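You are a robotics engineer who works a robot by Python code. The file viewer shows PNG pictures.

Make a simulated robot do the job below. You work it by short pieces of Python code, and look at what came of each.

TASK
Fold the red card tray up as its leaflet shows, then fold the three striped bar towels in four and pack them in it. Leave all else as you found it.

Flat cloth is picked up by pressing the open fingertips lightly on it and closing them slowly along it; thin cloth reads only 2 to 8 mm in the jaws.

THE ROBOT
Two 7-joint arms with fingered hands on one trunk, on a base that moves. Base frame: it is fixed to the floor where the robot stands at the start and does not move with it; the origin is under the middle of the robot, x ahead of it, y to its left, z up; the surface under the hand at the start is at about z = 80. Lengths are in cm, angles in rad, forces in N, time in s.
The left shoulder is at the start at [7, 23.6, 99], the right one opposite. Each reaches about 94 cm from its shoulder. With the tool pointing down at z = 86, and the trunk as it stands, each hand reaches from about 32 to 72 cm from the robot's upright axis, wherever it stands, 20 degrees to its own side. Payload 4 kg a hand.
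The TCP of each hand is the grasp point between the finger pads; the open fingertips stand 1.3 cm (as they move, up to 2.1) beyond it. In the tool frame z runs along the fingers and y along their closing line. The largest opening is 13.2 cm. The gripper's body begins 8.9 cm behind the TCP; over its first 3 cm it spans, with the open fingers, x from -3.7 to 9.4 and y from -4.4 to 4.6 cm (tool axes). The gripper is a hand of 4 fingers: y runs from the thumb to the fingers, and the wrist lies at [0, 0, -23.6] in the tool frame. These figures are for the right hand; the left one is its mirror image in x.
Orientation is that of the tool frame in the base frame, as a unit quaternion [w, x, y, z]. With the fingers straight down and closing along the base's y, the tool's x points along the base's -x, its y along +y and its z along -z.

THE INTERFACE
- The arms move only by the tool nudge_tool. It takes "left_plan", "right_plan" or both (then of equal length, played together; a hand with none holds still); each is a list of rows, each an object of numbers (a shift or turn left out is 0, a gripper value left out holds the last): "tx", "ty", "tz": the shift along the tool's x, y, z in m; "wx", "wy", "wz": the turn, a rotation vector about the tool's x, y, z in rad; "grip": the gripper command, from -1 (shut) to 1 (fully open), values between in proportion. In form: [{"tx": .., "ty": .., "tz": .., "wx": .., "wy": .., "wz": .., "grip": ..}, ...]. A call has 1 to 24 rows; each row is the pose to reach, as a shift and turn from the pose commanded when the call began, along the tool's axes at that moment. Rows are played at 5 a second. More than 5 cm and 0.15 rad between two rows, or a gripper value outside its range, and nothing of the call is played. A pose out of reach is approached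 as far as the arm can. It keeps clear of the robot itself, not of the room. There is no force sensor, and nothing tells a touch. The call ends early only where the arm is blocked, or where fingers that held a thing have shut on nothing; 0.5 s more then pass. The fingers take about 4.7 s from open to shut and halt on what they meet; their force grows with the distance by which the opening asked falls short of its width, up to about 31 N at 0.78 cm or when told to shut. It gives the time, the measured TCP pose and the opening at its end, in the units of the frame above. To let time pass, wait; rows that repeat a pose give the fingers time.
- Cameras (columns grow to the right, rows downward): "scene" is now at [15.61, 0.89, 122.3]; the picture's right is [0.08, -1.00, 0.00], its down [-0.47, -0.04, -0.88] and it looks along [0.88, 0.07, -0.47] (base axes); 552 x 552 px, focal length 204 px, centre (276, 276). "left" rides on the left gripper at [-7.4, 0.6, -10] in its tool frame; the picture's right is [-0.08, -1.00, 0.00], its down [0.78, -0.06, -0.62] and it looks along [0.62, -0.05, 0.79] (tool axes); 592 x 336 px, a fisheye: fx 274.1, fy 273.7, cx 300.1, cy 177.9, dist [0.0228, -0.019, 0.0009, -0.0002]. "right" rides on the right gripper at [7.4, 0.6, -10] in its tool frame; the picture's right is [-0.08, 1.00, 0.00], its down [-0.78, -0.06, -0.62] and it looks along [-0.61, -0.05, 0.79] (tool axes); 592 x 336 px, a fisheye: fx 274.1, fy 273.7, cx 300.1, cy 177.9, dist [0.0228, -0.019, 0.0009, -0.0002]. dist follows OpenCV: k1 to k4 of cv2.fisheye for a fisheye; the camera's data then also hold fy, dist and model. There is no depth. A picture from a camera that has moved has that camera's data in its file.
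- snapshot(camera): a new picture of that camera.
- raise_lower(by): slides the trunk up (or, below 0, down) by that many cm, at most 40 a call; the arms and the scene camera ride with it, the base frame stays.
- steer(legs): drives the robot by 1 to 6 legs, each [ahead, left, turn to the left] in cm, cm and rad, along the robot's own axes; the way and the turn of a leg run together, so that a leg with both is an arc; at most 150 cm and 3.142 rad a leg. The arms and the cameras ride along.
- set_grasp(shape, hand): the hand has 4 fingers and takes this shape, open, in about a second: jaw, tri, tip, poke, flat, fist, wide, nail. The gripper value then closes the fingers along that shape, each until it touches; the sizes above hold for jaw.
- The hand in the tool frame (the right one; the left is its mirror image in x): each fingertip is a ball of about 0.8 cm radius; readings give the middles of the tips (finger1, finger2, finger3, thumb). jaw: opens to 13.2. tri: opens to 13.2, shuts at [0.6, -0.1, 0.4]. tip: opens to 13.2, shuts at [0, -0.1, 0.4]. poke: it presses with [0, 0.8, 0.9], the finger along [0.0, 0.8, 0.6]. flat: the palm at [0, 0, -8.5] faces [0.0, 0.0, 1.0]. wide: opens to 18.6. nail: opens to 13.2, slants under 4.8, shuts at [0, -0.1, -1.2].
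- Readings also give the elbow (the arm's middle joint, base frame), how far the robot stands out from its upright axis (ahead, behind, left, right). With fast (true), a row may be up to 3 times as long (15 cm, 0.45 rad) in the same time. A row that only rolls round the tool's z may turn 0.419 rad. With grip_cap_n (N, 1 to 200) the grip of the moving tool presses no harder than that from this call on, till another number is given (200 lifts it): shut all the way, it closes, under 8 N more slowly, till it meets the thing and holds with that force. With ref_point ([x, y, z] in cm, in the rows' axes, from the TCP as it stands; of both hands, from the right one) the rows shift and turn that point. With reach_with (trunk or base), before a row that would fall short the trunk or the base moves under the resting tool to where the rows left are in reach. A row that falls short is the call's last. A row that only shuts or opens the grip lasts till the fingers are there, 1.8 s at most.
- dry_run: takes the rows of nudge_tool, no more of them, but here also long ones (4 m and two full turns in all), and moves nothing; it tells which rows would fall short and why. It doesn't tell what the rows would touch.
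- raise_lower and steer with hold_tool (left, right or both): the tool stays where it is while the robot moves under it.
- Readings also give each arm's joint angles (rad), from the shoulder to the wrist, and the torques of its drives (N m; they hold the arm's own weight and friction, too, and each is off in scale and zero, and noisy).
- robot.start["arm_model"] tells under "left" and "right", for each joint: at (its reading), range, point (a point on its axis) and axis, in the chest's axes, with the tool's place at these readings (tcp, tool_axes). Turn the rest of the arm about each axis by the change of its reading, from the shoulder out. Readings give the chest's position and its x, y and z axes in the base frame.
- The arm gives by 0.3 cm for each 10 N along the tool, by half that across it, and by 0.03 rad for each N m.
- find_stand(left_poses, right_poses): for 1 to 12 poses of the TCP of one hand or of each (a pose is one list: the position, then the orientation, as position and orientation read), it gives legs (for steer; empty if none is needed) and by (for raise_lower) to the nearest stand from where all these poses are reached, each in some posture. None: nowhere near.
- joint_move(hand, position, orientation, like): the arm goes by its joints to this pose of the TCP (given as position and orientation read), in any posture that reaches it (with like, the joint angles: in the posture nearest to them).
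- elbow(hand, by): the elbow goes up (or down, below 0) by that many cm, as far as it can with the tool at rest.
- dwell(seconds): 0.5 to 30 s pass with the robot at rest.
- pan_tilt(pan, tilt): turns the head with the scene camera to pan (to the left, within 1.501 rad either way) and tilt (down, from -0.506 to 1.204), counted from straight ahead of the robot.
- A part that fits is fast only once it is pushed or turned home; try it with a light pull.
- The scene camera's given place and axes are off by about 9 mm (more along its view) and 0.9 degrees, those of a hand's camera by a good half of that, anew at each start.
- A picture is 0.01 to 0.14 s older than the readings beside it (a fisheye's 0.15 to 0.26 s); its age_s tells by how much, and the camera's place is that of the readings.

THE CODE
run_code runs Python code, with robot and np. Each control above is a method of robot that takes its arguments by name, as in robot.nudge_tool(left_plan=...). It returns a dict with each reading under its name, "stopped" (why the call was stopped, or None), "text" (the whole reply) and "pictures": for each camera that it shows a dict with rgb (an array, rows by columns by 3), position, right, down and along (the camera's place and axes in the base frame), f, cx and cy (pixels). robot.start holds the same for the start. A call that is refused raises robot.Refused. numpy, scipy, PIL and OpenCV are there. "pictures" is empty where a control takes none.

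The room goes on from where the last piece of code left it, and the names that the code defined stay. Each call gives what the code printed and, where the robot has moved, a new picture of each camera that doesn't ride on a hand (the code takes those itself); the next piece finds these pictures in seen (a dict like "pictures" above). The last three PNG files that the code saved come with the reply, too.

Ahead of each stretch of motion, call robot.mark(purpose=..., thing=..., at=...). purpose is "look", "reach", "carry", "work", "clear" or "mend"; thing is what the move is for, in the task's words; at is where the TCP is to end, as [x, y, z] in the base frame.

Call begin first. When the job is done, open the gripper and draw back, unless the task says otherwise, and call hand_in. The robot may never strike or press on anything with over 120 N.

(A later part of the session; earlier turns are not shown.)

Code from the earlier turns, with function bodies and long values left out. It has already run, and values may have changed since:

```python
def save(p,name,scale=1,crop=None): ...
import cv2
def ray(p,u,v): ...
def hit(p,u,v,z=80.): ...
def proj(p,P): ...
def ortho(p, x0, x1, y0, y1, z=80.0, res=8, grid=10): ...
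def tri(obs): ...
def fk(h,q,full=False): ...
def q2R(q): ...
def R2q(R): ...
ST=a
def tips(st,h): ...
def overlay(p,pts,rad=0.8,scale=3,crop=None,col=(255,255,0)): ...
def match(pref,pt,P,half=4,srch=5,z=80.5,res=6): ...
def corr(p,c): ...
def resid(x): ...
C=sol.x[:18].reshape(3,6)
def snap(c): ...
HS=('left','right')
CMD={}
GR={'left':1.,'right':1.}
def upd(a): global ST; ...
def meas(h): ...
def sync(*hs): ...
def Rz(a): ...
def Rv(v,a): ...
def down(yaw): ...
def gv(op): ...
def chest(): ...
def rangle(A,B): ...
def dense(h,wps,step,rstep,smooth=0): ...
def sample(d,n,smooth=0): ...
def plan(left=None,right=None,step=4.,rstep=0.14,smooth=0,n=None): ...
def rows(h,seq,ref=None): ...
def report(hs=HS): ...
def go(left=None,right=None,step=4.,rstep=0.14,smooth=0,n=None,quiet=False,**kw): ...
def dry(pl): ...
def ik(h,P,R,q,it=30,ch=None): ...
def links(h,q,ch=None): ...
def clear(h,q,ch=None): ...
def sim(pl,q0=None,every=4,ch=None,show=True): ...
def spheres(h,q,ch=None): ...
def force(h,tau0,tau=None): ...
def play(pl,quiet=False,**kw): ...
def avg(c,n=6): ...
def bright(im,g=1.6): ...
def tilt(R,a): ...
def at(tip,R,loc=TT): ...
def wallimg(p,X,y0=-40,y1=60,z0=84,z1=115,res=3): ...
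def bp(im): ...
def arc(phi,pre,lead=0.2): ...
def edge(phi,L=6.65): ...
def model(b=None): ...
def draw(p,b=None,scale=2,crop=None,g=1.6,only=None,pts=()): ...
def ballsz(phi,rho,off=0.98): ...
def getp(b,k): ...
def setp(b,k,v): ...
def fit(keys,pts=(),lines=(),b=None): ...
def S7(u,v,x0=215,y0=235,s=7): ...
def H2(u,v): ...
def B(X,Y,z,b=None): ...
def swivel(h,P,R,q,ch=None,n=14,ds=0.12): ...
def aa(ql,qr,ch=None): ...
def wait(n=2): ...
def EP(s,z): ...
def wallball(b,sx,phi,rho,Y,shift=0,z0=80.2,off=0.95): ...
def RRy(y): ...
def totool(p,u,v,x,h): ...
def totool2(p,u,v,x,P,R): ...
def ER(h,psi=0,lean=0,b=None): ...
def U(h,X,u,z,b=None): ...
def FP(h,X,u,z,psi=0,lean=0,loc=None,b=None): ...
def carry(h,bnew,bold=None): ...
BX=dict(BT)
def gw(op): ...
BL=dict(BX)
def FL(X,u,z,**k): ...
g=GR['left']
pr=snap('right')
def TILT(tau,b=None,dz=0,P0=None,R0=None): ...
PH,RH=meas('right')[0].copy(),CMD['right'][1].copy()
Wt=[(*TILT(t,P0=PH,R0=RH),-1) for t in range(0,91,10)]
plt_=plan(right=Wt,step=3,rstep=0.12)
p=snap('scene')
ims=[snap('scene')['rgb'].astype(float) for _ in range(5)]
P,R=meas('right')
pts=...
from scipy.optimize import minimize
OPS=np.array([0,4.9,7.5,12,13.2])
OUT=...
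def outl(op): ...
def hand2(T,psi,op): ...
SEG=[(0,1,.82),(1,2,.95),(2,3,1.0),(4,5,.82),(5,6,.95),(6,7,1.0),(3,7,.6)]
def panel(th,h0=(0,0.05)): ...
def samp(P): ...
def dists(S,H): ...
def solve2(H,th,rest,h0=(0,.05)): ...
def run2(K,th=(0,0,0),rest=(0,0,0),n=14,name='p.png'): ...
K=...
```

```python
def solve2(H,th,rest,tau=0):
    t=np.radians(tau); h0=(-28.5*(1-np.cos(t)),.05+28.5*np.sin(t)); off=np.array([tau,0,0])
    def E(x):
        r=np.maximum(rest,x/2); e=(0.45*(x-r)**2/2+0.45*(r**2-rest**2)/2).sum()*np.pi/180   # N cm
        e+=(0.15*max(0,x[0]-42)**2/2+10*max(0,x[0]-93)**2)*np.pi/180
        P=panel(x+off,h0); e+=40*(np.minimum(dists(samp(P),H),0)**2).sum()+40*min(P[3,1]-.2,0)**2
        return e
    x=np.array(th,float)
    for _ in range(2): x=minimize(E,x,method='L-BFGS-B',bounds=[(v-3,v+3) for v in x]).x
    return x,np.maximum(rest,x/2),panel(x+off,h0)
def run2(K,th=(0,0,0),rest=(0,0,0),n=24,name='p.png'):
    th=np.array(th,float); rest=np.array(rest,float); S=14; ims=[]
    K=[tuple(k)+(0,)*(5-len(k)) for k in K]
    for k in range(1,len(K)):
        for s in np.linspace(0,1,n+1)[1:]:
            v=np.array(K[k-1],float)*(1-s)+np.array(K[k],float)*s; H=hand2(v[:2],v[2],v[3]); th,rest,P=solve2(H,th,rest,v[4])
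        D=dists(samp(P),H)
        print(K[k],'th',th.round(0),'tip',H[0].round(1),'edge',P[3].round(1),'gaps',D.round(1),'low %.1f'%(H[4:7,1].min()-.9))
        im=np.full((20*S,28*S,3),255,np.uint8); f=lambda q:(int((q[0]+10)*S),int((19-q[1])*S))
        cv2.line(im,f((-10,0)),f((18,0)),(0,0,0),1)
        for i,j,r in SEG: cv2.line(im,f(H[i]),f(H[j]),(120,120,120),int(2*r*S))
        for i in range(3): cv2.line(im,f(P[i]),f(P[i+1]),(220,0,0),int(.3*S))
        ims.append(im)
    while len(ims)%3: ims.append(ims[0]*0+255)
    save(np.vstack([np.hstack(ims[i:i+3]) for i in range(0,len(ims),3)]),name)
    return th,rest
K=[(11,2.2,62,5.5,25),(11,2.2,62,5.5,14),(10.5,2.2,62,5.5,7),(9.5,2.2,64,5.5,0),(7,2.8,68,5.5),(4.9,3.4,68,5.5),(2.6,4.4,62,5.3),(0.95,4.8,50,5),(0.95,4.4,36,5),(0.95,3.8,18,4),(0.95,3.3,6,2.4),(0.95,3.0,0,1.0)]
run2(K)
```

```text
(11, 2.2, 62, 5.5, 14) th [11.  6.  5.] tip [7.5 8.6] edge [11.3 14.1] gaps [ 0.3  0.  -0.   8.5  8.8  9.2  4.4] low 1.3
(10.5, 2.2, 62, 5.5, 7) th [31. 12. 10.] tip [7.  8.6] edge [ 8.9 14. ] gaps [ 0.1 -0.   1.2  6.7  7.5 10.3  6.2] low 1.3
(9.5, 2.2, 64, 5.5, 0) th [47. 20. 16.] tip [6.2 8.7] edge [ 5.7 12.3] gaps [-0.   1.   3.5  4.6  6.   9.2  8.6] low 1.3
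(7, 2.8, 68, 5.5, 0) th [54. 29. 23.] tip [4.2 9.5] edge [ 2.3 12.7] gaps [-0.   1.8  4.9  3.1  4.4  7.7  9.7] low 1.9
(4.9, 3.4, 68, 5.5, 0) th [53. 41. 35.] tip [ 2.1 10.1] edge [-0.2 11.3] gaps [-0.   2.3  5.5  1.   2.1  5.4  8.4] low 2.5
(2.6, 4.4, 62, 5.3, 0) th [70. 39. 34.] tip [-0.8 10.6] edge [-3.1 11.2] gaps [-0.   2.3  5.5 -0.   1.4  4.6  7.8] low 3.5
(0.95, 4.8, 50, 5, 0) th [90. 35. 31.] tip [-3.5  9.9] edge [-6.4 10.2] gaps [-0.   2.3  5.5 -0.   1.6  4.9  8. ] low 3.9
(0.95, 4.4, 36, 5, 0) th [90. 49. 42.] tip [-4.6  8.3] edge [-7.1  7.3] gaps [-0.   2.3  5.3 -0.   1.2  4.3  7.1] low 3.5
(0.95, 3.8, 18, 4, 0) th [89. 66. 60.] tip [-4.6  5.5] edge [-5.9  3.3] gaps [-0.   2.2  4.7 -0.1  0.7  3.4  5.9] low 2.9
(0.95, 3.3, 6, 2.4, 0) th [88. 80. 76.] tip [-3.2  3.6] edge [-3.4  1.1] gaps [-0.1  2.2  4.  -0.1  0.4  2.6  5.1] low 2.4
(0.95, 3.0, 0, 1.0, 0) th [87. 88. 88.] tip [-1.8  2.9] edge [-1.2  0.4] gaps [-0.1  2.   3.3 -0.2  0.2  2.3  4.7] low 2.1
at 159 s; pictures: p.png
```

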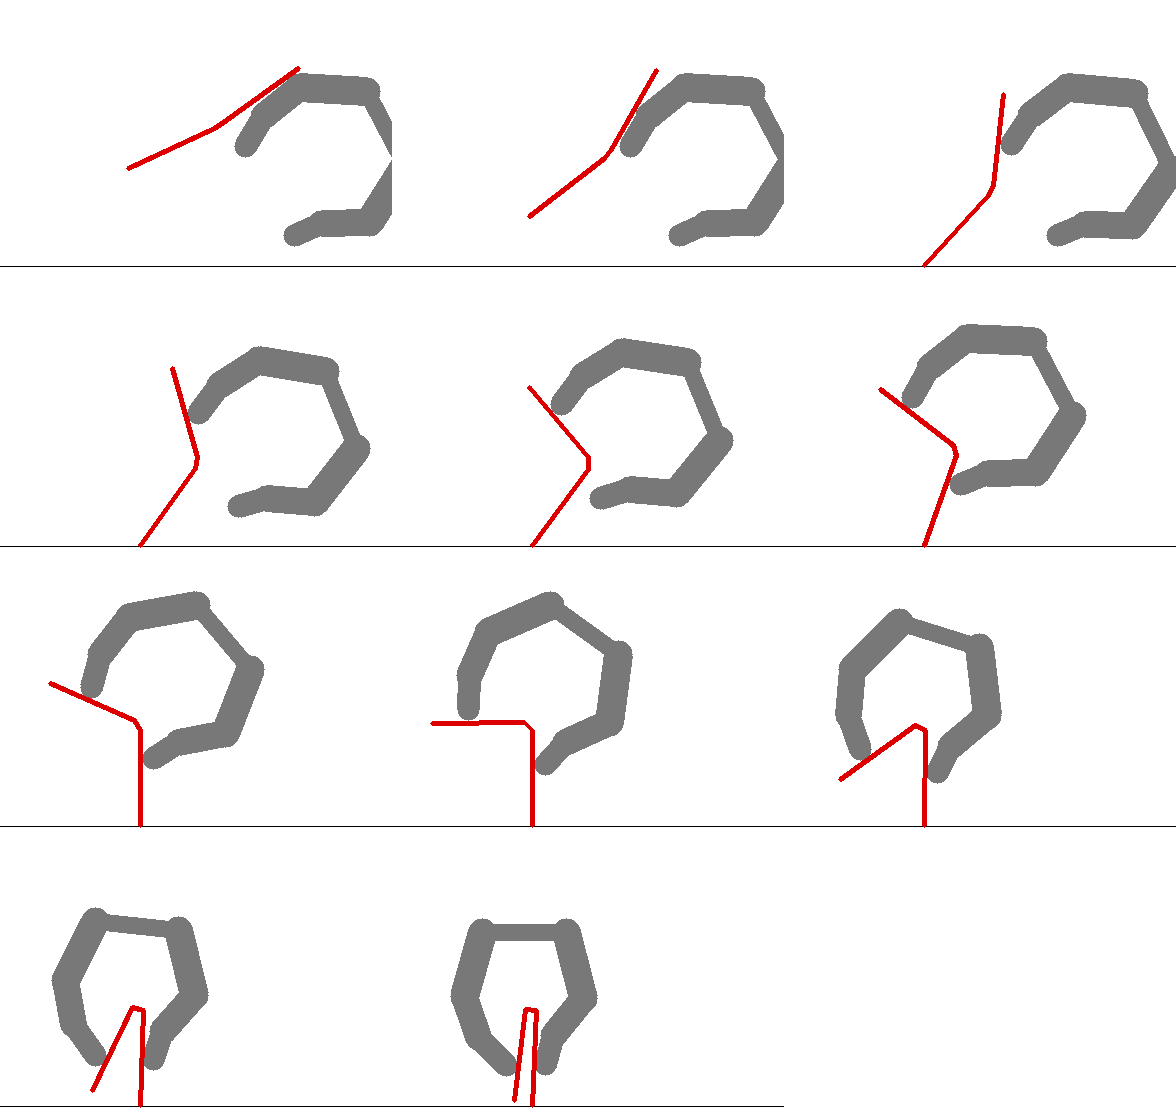

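```python
def HP(h,X,u,z,psi,op,b=None,lean=0):
    R=ER(h,psi,lean,b); loc=np.array([0,outl(op)[4][0],.4])
    return U(h,X,u,z,b)-R@loc,R,gv(op)
BL['x']=87.85
XW=-3
Wl=[(*FL(3.2,-1,4.7),g),(*FL(3.2,6.5,5.2),g),HP('left',XW,19,2.6,60,5.5,BL)]
Wl2=[HP('left',XW,*k[:4],BL) for k in K[1:]]
pl=plan(left=Wl+Wl2,step=3.5)
q=sim(pl,every=3)
print(dry(plan(left=Wl,step=3.5)))
```

```text
2 left [ 1.7   0.57 -2.05  1.63 -1.16  0.09  1.04] e0.000 elbow [ 78.  62. 128.] clr [19.1 13.9 13. ]
5 left [ 1.67  0.81 -2.01  1.71 -0.99  0.18  0.89] e0.000 elbow [ 74.  69. 127.] clr [19.4 15.4 12.7]
8 left [ 1.59  0.99 -1.99  1.71 -0.83  0.35  0.75] e0.000 elbow [ 70.  73. 125.] clr [20.7 16.9 11.5]
11 left [ 1.48  1.1  -1.97  1.65 -0.66  0.59  0.64] e0.000 elbow [ 67.  76. 123.] clr [22.4 18.4  9.7]
14 left [ 1.33  1.15 -1.94  1.54 -0.47  0.87  0.6 ] e0.000 elbow [ 65.  77. 120.] clr [23.6 19.9  7.3]
17 left [ 1.2   1.05 -1.85  1.64 -0.3   0.74  0.74] e0.000 elbow [ 67.  75. 118.] clr [18.5 20.1  6.2]
20 left [ 1.33  0.94 -1.83  1.83 -0.47  0.38  0.89] e0.000 elbow [ 71.  72. 119.] clr [12.4 20.2 10.2]
23 left [ 1.51  0.72 -1.87  1.87 -0.79  0.09  1.11] e0.000 elbow [ 76.  66. 123.] clr [ 9.8 20.3 11.9]
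26 left [ 1.59  0.49 -1.92  1.81 -1.03 -0.01  1.29] e0.000 elbow [ 79.  59. 125.] clr [ 8.7 20.  11.5]
29 left [ 1.61  0.35 -1.96  1.74 -1.15 -0.02  1.36] e0.000 elbow [ 81.  54. 126.] clr [ 8.4 20.  10.9]
30 left [ 1.61  0.32 -1.97  1.72 -1.18 -0.02  1.38] e0.000 elbow [ 81.  53. 126.] clr [ 8.4 20.  10.7]
rows 31 min leaflet/wall/table {'left': [8.4, 13.9, 6.2]} arm-arm 6.5 ikerr 0.000
every row is in reach
left fingertips at the last pose, as now bent (base frame): [[85.1, 42.2, 91.7], [87.4, 41.9, 91.7], [89.7, 41.8, 91.6], [88.0, 48.9, 79.8]]
None
at 159 s; pictures: scene
```

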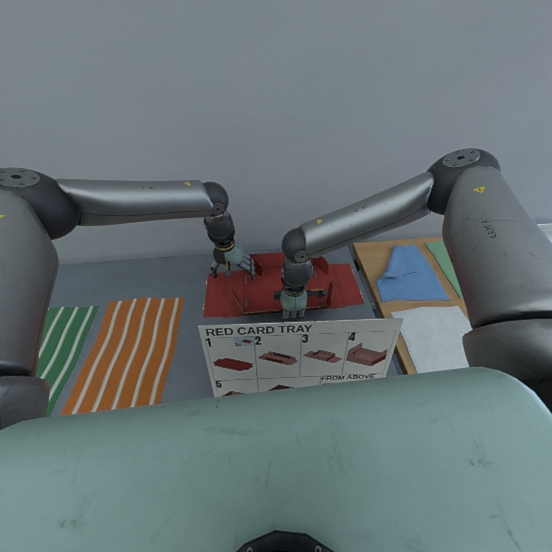

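```python
Wl=[(*FL(3.2,-1,4.7),gv(11)),(*FL(3.2,6.5,5.2),gv(9)),HP('left',XW,20,4.6,52,5.5,BL)]
robot.mark(purpose='clear',thing='far left ear of the red card tray',at=Wl[-1][0].tolist())
go(left=Wl,step=3.5,quiet=True)
def TL(t): return (*TILT(t,P0=PH,R0=RH,dz=-.15-.45*np.sin(np.radians(t))),-1)
robot.mark(purpose='work',thing='right end wall of the red card tray',at=TL(85)[0].tolist())
tau0=np.array(ST['right_joint torques'])
go(right=[TL(t) for t in range(5,41,5)],rstep=0.1)
p=snap('scene'); save(bright(p,1.4),'s.png',4,crop=(180,190,400,340))
pl_=snap('left'); save(bright(pl_,1.4),'l.png',2)
pr=snap('right'); save(bright(pr,1.4),'r.png',2)
```

```text
right t 164.5 P [77.02  9.02 89.46] err [-0.18  0.   -0.11] [-0.005 -0.004 -0.002] open 0.0 
   q [1.604, 1.131, -2.037, 2.173, -0.618, 0.157, -0.593] tau [12.84, 1.35, 9.82, 2.5, 1.3, 0.52, 0.15] 
   elbow [57.5, -30.59, 124.9] tips [[2.29, 0.44, 0.41], [-0.05, 0.58, 0.51], [-2.28, 0.76, 0.53], [0.0, -0.88, 0.29]]
at 165 s; pictures: scene, s.png, l.png, r.png
```

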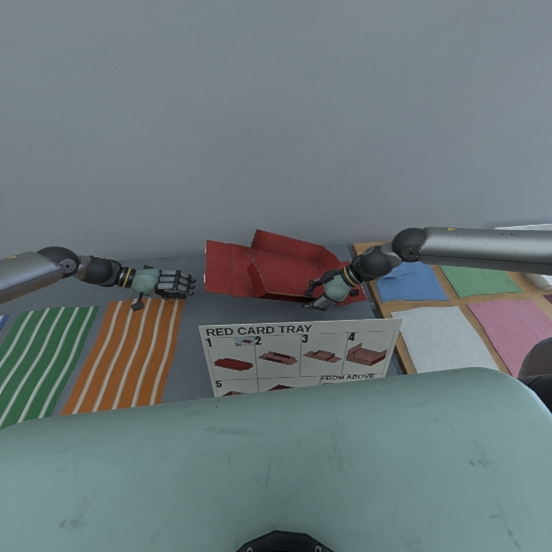

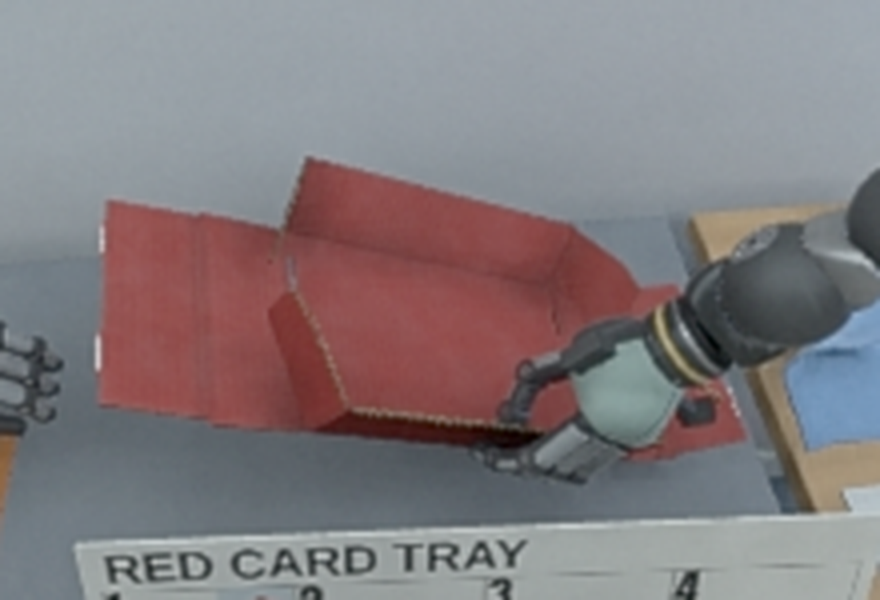

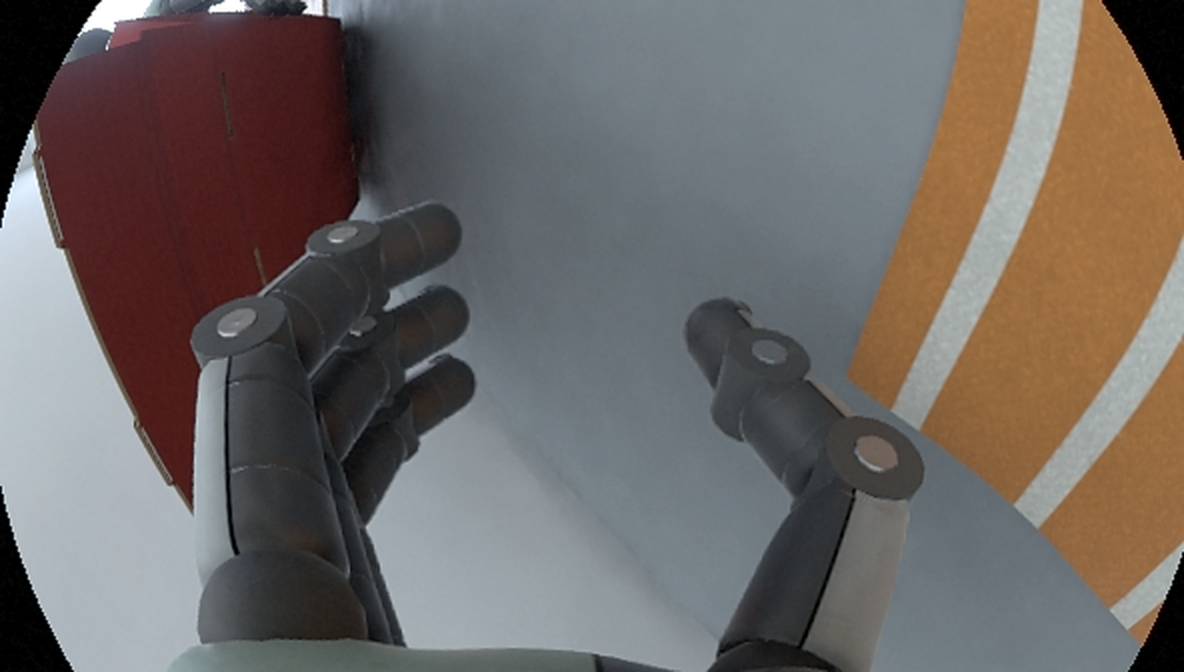

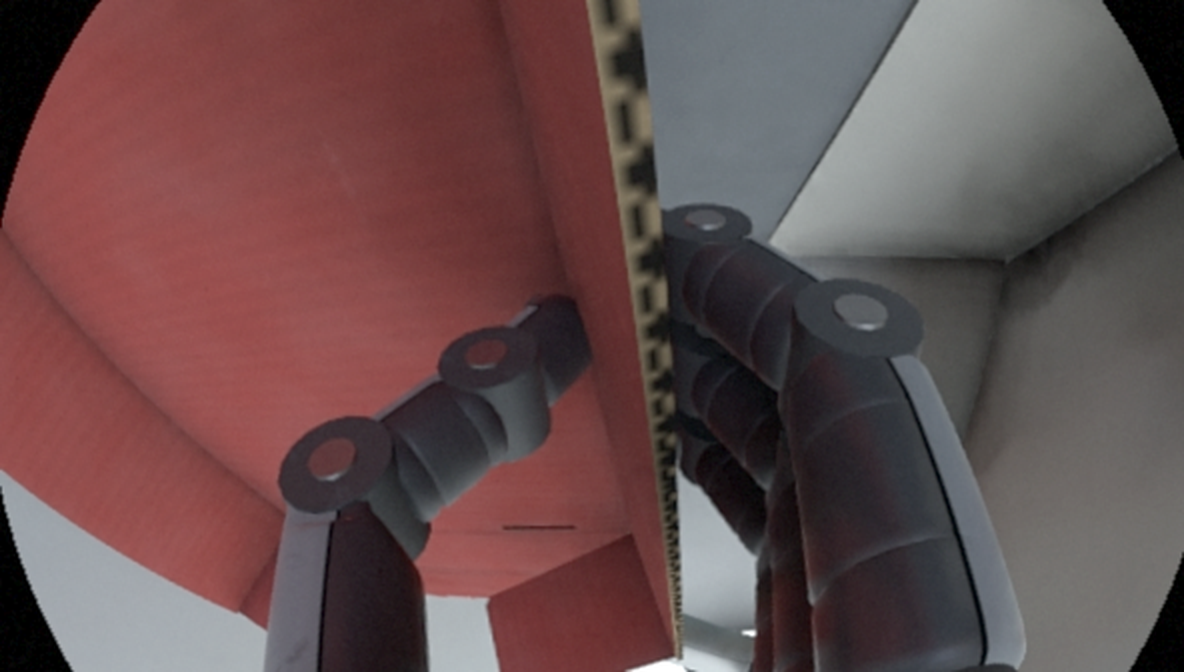

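```python
_model0=model if '_model0' not in globals() else _model0
def model(b=None):
    b=b or BX; m=_model0(dict(b,x=0,y=0,z=0,th=0))
    Rm=Rz(b['th'])@Rv([1,0,0],np.radians(b.get('rx',0)))@Rv([0,1,0],np.radians(b.get('ry',0)))
    return {k:v@Rm.T+[b['x'],b['y'],b['z']] for k,v in m.items()}
def S4(u,v,o=(180,190),s=4): return ((u+.5)/s-.5+o[0],(v+.5)/s-.5+o[1])
import copy
BT=copy.deepcopy(BX); BT.update(rx=32,ry=0,x=88,y=12,z=88,R=[32,0,0])
pts=[(p,'far',1,*S4(308,157)),(p,'far',2,*S4(570,226)),(p,'base',0,*S4(283,232)),(p,'base',1,*S4(552,281)),(p,'base',3,*S4(318,428)),(p,'near',1,*S4(352,408)),
     (p,'L2',1,*S4(108,201)),(p,'L2',2,*S4(101,403)),(p,'R2',2,*S4(745,438)),(p,'R2',1,*S4(676,286)),
     (pl_,'base',2,*H2(340,18)),(pl_,'base',1,*H2(358,198)),(pr,'base',3,*H2(633,535))]
BT=fit(['x','y','z','th','rx','ry','near','far','L0','R0'],pts,b=BT)
m=model(BT); print(m['base'].round(2),m['R2'].round(2))
save(draw(p,BT,4,crop=(180,190,400,340)),'s.png'); save(draw(pl_,BT,2),'l.png'); save(draw(pr,BT,2),'r.png')
```

```text
{'x': 87.273, 'y': 11.007, 'z': 88.35, 'th': -0.021, 'rx': 28.91, 'ry': 1.084, 'near': 70.471, 'far': 61.444, 'L0': -4.705, 'R0': 22.546} res [-0.  -1.8  0.2  0.5  0.2 -1.5 -2.   2.1 -1.6 -0.2  1.2  0.   0.1 -0.1  0.4  0.2  0.8  0.4 -0.5 -0.1 -2.5 -0.6  0.2  1.5  0.1 -0.6]
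[[97.33 23.36 95.08]
 [96.81 -1.58 81.3 ]
 [77.21 -1.35 81.62]
 [77.74 23.59 95.4 ]] [[ 96.21  -9.13  80.46]
 [ 95.97 -15.63  79.74]
 [ 77.67 -15.42  80.04]
 [ 77.61  -8.91  80.77]]
at 165 s; pictures: s.png, l.png, r.png
```

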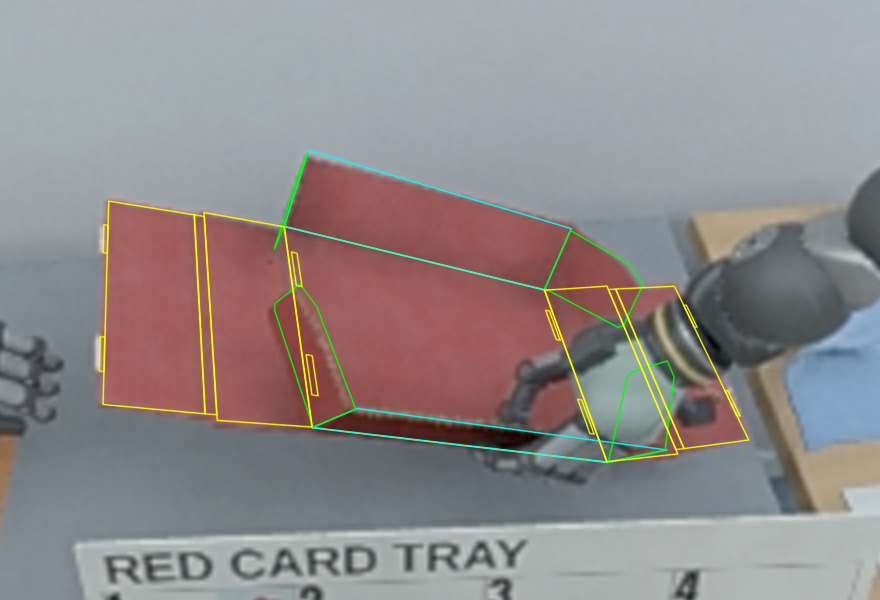

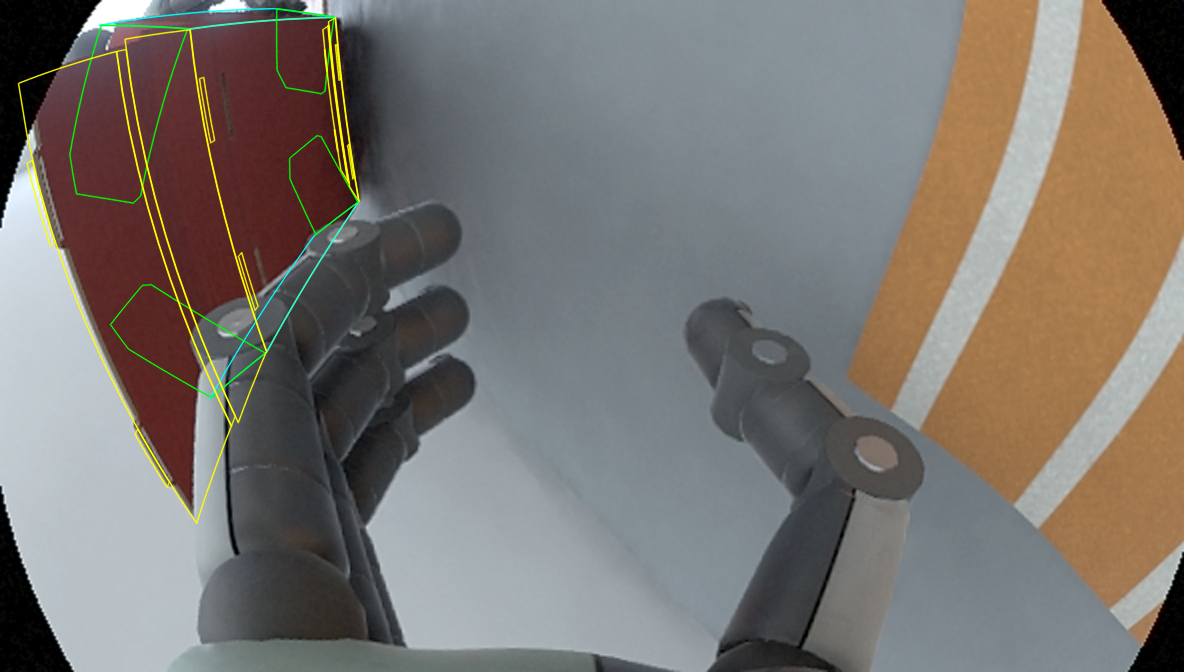

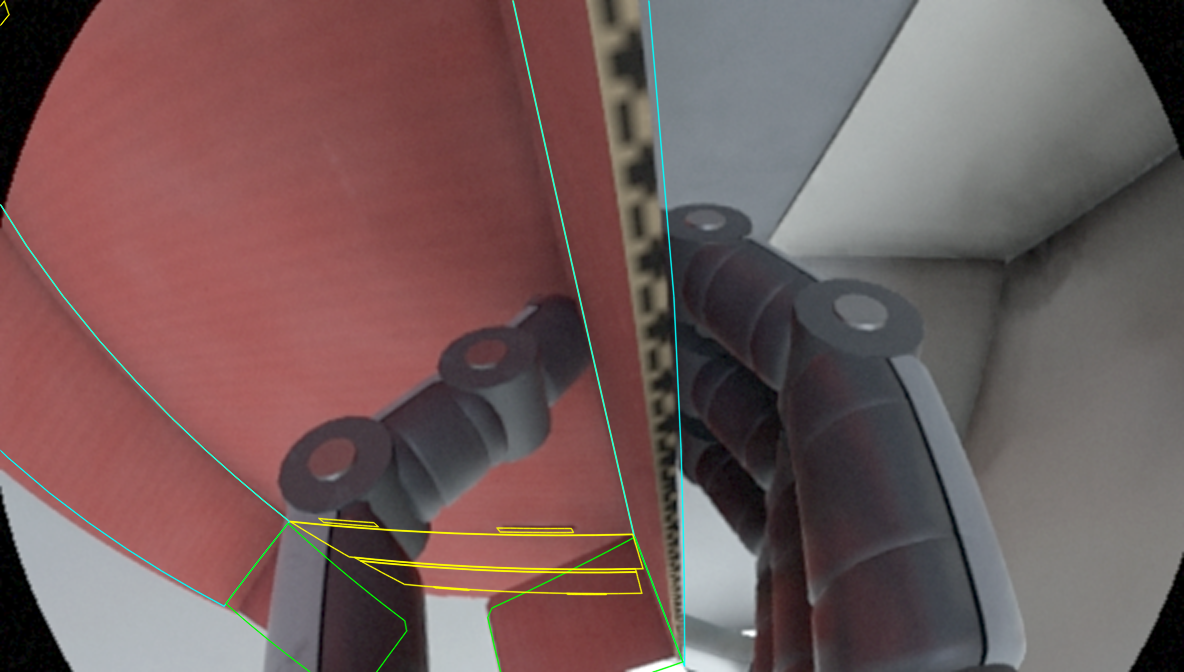

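```python
p2=snap('scene'); pl2_=snap('left'); pr2=snap('right')
save(draw(p2,BT,4,crop=(180,190,400,340)),'s.png'); save(draw(pl2_,BT,2),'l.png'); save(draw(pr2,BT,2),'r.png')
```

```text
at 165 s; pictures: s.png, l.png, r.png
```

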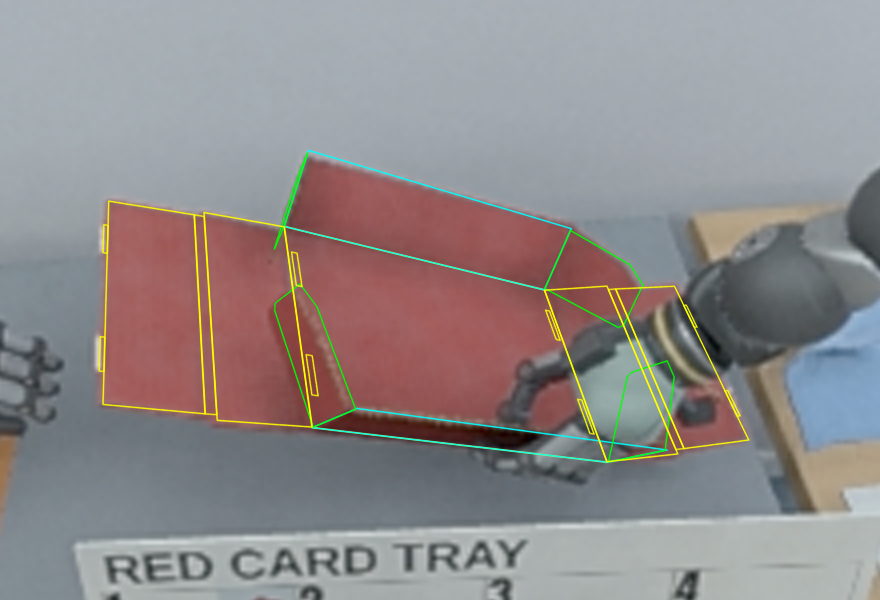

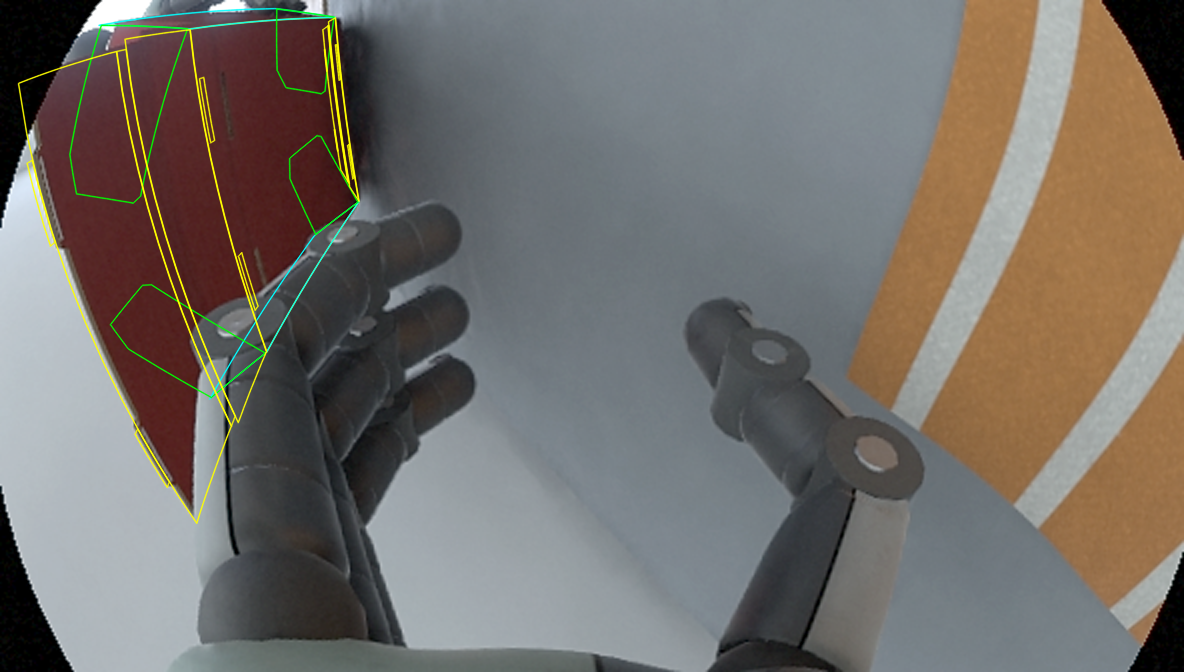

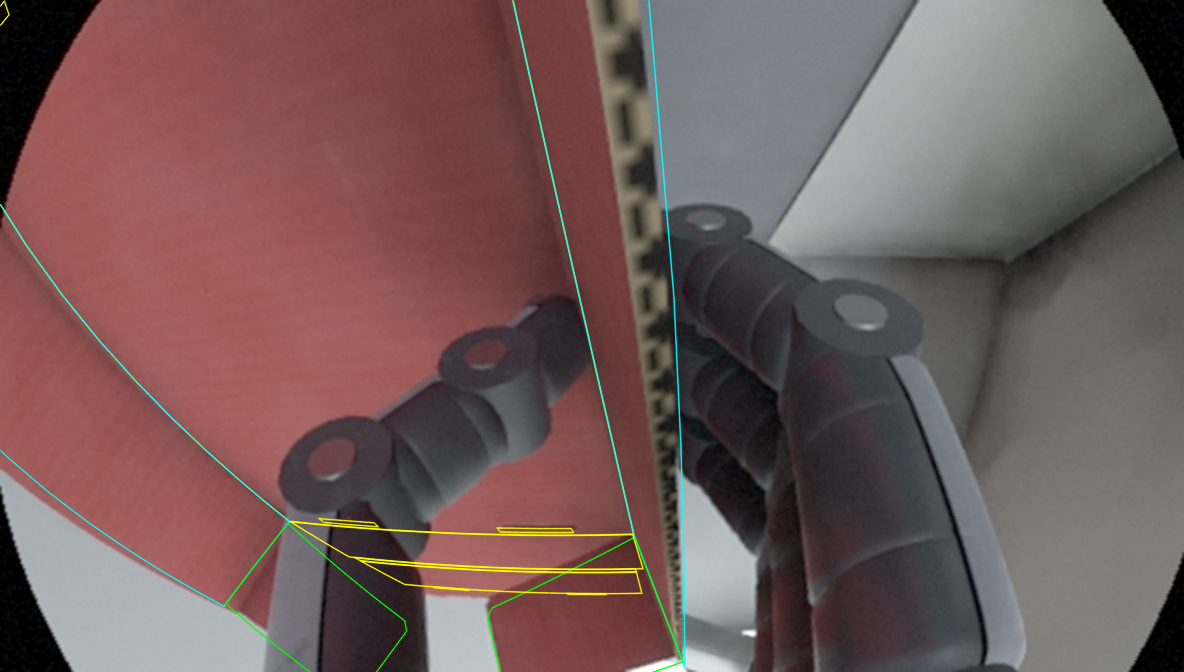

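```python
def TL(t,dz): return (*TILT(t,P0=PH,R0=RH,dz=dz),-1)
def LP(t,psi,dz=.3,gap=0,s=25.,X=-4,op=5.5):
    a=np.radians(t); n=np.array([np.sin(a),-np.cos(a)]); e=np.array([np.cos(a),np.sin(a)])
    O=np.array([-28.5,-.15+dz]); H=hand2((0,0),psi,op); r=np.array([.82,.95,1.,1.])
    dn=O@n+.15+gap-(H[:4]@n-r).min(); de=O@e+s-H[1]@e
    T=dn*n+de*e
    return HP('left',X,T[0],T[1],psi,op,BL)
def join(*pls):
    out={h:[] for h in HS}; last={h:(CMD[h][0],CMD[h][1],GR[h]) for h in HS}
    for pl in pls:
        N=len(next(iter(pl.values())))
        for h in HS:
            out[h]+=pl[h] if h in pl else [last[h]]*N
            last[h]=out[h][-1]
    return out
ts=np.arange(40,88.1,4)
plA=plan(left=[HP('left',-4,8,3.2,64,5.5,BL),LP(28,68,dz=1.5,gap=1.0),(*LP(40,68),2.5)],right=[TL(40,.3)],step=3.5)
plB={'left':[LP(t,68) for t in ts[1:]],'right':[TL(t,.3) for t in ts[1:]]}
pl=join(plA,plB)
q=sim(pl,every=4)
for w in pl['left'][::3]: print(w[0].round(1))
```

```text
Traceback (most recent call last):
  File "code90", line 20, in <module>
    q=sim(pl,every=4)
  File "code14", line 27, in sim
    q[h],e=ik(h,s[i][0],s[i][1],q[h],ch=ch); me=max(me,e); c=clear(h,q[h],ch); mins[h]=np.minimum(mins[h],c)
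                                                             ~~~~~^^^^^^^^^^^
  File "code14", line 19, in clear
    dl=(np.linalg.norm(S[:,None,:3]-LP[None],axis=2)-S[:,3:4]).min()
                                    ~~^^^^^^
TypeError: 'function' object is not subscriptable
at 165 s; pictures: none, as the robot has not moved
```

```python
import linecache
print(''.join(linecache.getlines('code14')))
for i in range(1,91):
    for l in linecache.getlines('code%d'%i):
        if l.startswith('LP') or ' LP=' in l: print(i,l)
```

```text
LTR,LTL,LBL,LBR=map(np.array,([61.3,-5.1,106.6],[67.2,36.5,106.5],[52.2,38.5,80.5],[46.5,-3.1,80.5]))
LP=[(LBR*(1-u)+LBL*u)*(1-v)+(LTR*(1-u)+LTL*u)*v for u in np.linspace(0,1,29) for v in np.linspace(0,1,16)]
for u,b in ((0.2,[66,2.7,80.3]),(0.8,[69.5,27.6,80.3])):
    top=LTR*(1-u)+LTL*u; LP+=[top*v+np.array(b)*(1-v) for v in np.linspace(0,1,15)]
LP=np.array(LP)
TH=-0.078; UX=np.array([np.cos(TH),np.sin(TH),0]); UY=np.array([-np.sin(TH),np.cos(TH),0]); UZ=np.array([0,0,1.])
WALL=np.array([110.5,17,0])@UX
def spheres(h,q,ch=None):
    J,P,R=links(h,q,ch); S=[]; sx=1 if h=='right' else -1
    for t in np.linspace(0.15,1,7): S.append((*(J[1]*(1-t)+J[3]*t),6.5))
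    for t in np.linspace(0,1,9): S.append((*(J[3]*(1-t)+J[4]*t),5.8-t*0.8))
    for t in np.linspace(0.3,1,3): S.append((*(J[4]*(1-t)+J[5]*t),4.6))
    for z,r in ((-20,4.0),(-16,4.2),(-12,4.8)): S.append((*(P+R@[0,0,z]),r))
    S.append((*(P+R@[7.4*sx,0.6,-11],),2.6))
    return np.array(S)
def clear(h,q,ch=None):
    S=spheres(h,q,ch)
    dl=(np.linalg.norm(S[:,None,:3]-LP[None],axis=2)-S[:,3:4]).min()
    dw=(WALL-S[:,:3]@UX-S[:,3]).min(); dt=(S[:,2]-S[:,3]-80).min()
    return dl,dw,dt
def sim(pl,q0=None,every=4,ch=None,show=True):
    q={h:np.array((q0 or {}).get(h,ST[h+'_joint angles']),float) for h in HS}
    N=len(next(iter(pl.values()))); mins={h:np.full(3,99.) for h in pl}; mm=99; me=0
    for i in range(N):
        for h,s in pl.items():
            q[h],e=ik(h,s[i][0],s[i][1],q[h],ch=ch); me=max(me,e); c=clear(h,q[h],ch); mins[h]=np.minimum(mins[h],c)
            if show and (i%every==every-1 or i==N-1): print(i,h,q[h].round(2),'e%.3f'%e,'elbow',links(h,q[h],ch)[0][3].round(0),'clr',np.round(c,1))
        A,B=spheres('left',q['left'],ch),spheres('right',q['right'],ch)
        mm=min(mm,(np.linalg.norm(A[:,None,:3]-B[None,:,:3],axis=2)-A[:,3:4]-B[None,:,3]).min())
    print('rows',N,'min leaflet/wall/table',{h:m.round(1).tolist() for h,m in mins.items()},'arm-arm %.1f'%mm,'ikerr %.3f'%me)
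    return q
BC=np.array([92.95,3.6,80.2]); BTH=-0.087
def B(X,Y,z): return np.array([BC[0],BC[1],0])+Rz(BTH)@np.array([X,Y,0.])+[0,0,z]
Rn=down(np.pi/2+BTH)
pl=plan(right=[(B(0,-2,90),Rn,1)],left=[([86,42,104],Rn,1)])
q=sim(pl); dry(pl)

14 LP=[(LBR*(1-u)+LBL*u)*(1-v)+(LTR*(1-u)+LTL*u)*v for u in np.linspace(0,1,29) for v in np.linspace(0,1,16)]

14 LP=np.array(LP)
at 165 s; pictures: none, as the robot has not moved
```

```python
PUSH=LP
exec(''.join(linecache.getlines('code14')[:5]))
q=sim(pl,every=4)
for w in pl['left'][::3]: print(w[0].round(1))
```

```text
Traceback (most recent call last):
  File "code92", line 3, in <module>
    q=sim(pl,every=4)
  File "code14", line 27, in sim
    q[h],e=ik(h,s[i][0],s[i][1],q[h],ch=ch); me=max(me,e); c=clear(h,q[h],ch); mins[h]=np.minimum(mins[h],c)
                                                             ~~~~~^^^^^^^^^^^
  File "code14", line 19, in clear
    dl=(np.linalg.norm(S[:,None,:3]-LP[None],axis=2)-S[:,3:4]).min()
                                    ~~^^^^^^
TypeError: list indices must be integers or slices, not NoneType
at 165 s; pictures: none, as the robot has not moved
```

```python
LP=np.array(LP); print(LP.shape)
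q=sim(pl,every=4)
for w in pl['left'][::3]: print(w[0].round(1))
```

```text
(494, 3)
3 left [ 1.19  1.04 -1.82  1.71 -0.31  0.65  0.77] e0.000 elbow [ 67.  75. 117.] clr [16.1 21.1  6.9]
3 right [ 1.61  1.12 -2.03  2.16 -0.62  0.18 -0.59] e0.000 elbow [ 58. -30. 125.] clr [ 8.3 27.8 11. ]
7 left [ 1.14  0.86 -1.76  1.77 -0.23  0.46  0.88] e0.000 elbow [ 71.  70. 115.] clr [ 8.5 21.3  8.1]
7 right [ 1.62  1.13 -2.03  2.16 -0.63  0.18 -0.58] e0.000 elbow [ 58. -31. 125.] clr [ 8.3 27.8 11.3]
11 left [ 1.21  0.8  -1.7   1.87 -0.27  0.34  1.01] e0.000 elbow [ 73.  69. 116.] clr [ 7.9 21.3 13.8]
11 right [ 1.56  1.27 -2.04  2.1  -0.5   0.41 -0.72] e0.000 elbow [ 53. -32. 124.] clr [ 9.  27.9 10.2]
15 left [ 1.26  0.7  -1.66  1.89 -0.3   0.23  1.11] e0.000 elbow [ 75.  66. 117.] clr [ 9.6 21.4 17.4]
15 right [ 1.45  1.35 -2.06  1.96 -0.29  0.75 -0.81] e0.000 elbow [ 50. -33. 123.] clr [11.2 27.9  7.7]
19 left [ 1.28  0.55 -1.63  1.85 -0.32  0.15  1.18] e0.000 elbow [ 77.  61. 117.] clr [ 9.8 21.5 19.4]
19 right [ 1.23  1.32 -2.04  1.75  0.09  1.09 -0.71] e0.000 elbow [ 50. -33. 121.] clr [13.9 27.9  4.5]
20 left [ 1.28  0.51 -1.63  1.83 -0.32  0.13  1.2 ] e0.000 elbow [ 78.  60. 116.] clr [ 9.8 21.5 19.7]
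20 right [ 1.13  1.3  -1.99  1.68  0.24  1.17 -0.63] e0.000 elbow [ 50. -32. 119.] clr [14.6 27.9  3.6]
rows 21 min leaflet/wall/table {'left': [7.9, 20.3, 6.0], 'right': [8.2, 27.8, 3.6]} arm-arm 21.3 ikerr 0.000
[87.2 42.9 87.5]
[85.6 32.8 86.6]
[84.7 23.  86.4]
[84.3 19.  91.7]
[84.  15.1 95.2]
[83.6 11.1 97.7]
[83.2  6.7 99.4]
at 165 s; pictures: none, as the robot has not moved
```

```python
robot.mark(purpose='work',thing='right end wall of the red card tray',at=plB['left'][-1][0].tolist())
plB1={h:v[:6] for h,v in plB.items()}; plB2={h:v[6:] for h,v in plB.items()}
play(join(plA,plB1))
def tilted(b,t,dz):
    b2=copy.deepcopy(b); O=B(0,-14.25,80.15+dz,b); c=O+Rz(b['th'])@Rv([1,0,0],np.radians(t))@[0,14.25,0]
    b2.update(x=c[0],y=c[1],z=c[2],rx=t,ry=0); return b2
B0=copy.deepcopy(BX); B0.update(x=87.9,y=14.2,far=65)
BT=tilted(B0,64,.5); BT['R']=[60,0,0]; BT['nr']=BT['fr']=78
p=snap('scene'); pl_=snap('left'); pr=snap('right')
save(draw(p,BT,4,crop=(200,160,420,340)),'s.png'); save(draw(pl_,BT,2),'l.png'); save(draw(pr,BT,2),'r.png')
```

```text
left t 168.1 P [83.7  12.42 96.97] err [-0.01 -0.07  0.02] [-0.001 -0.    -0.002] open 5.5 
   q [1.272, 0.731, -1.696, 1.908, -0.276, 0.257, 1.1] tau [17.91, 0.1, 12.99, 2.32, 2.75, 0.9, -0.01] 
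   elbow [74.41, 66.6, 116.9] tips [[-2.34, 3.46, 0.49], [0.02, 3.47, 0.47], [2.31, 3.58, 0.51], [-0.04, -3.71, 0.37]]
right t 168.1 P [76.68  4.18 92.91] err [-0.12 -0.13  0.07] [ 0.013 -0.008 -0.002] open 0.0 
   q [1.513, 1.356, -2.091, 2.014, -0.332, 0.663, -0.805] tau [9.5, 1.6, 8.35, 2.56, 0.69, 0.14, 0.26] 
   elbow [49.79, -33.1, 123.31] tips [[2.29, 0.55, 0.54], [-0.05, 0.58, 0.51], [-2.35, 0.63, 0.27], [0.0, -0.88, 0.29]]
at 168 s; pictures: scene, s.png, l.png, r.png
```

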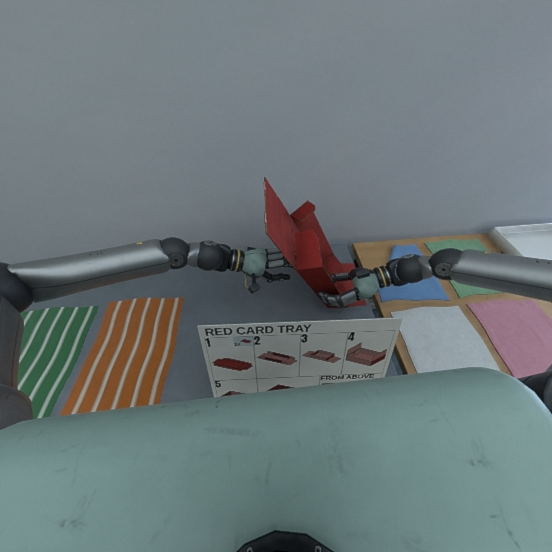

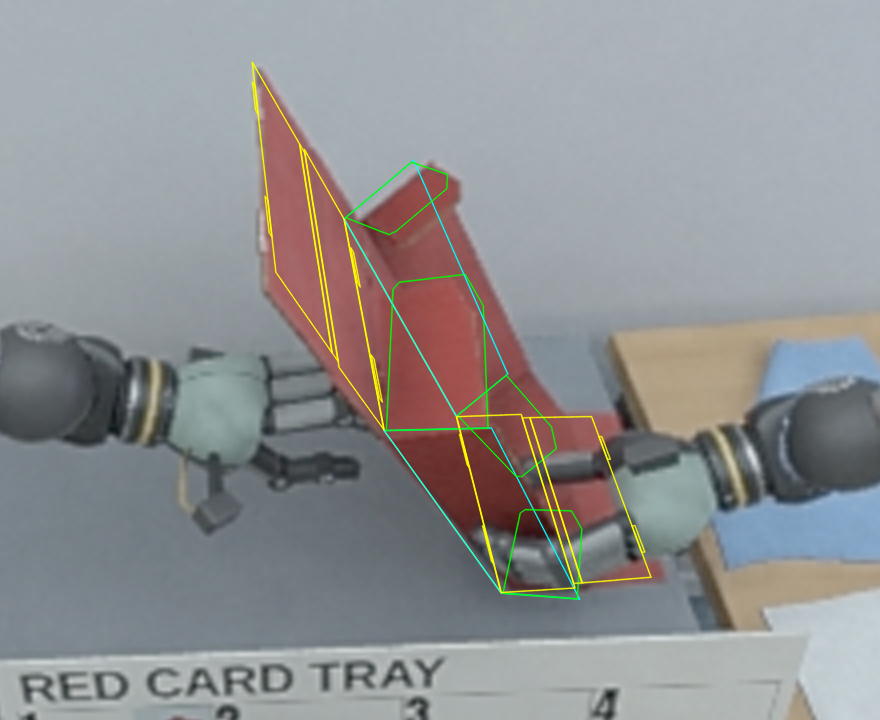

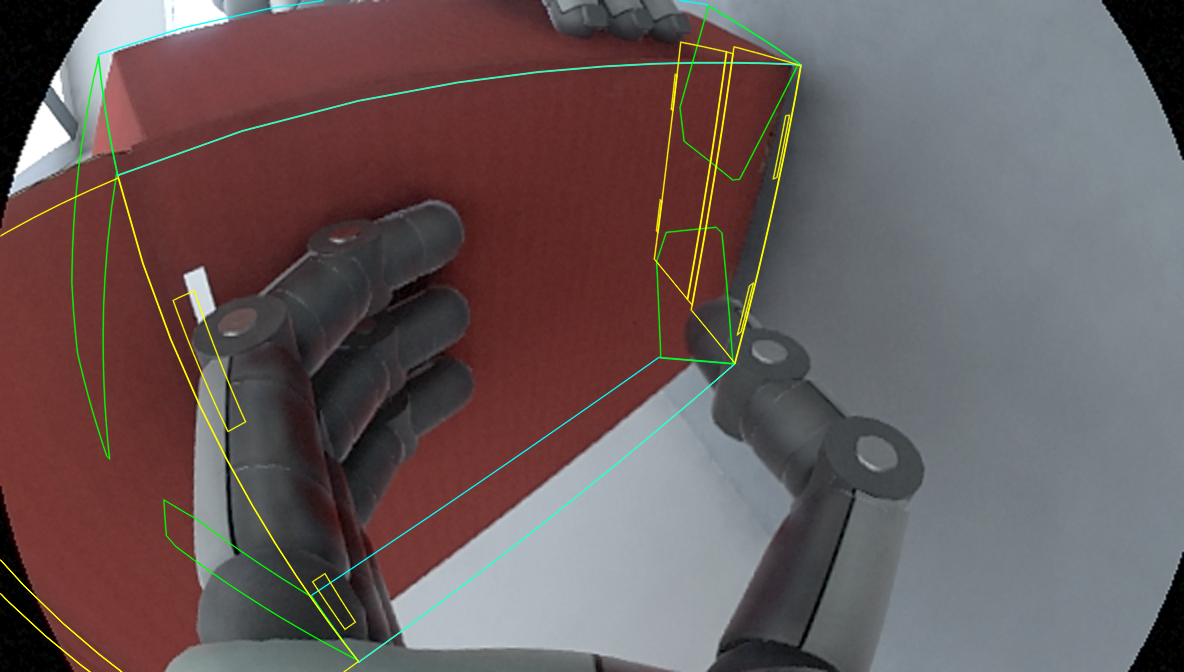

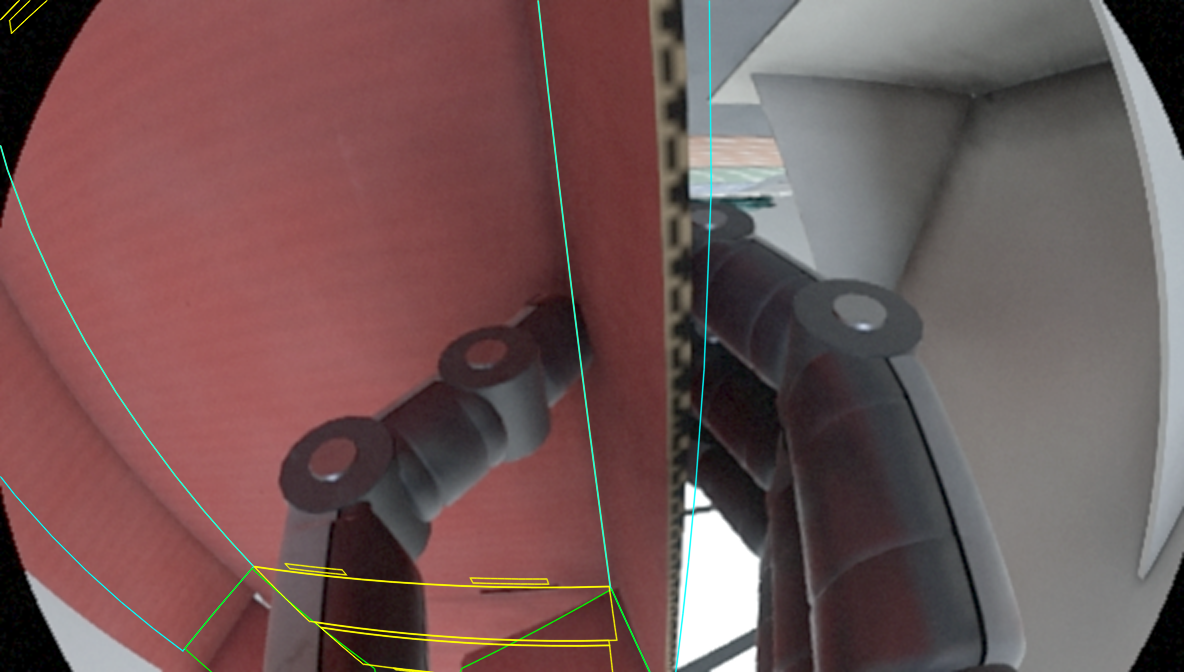

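```python
ts2=np.arange(68,88.1,4)
plB2={'left':[PUSH(t,68,dz=.3-.3*(t-64)/24) for t in ts2],'right':[TL(t,.3-.3*(t-64)/24) for t in ts2]}
play(plB2)
BT=tilted(B0,88,.2); BT['R']=[86,0,0]; BT['nr']=BT['fr']=88
p=snap('scene'); pl_=snap('left'); pr=snap('right')
save(draw(p,BT,4,crop=(240,150,460,340)),'s.png'); save(draw(pl_,BT,2),'l.png'); save(bright(p,1.6),'r.png',8,crop=(290,240,390,330))
```

```text
left t 169.7 P [82.83  3.42 99.75] err [-0.06 -0.12  0.04] [-0.001  0.    -0.005] open 5.5 
   q [1.302, 0.51, -1.658, 1.843, -0.293, 0.129, 1.203] tau [18.42, -0.67, 13.42, 1.55, 2.88, 0.34, 0.02] 
   elbow [77.89, 59.61, 116.92] tips [[-2.29, 3.61, 0.62], [0.02, 3.47, 0.47], [2.31, 3.58, 0.51], [-0.04, -3.71, 0.37]]
right t 169.7 P [76.22 -1.21 93.1 ] err [-0.12 -0.19  0.17] [ 0.013 -0.004 -0.001] open 0.02 
   q [1.131, 1.306, -2.005, 1.691, 0.264, 1.173, -0.621] tau [7.77, 5.93, 6.59, 2.74, 0.23, -0.07, 0.18] 
   elbow [50.09, -32.59, 119.3] tips [[2.26, 0.56, 0.46], [-0.05, 0.58, 0.51], [-2.35, 0.63, 0.27], [0.0, -0.88, 0.29]]
at 170 s; pictures: scene, s.png, l.png, r.png
```

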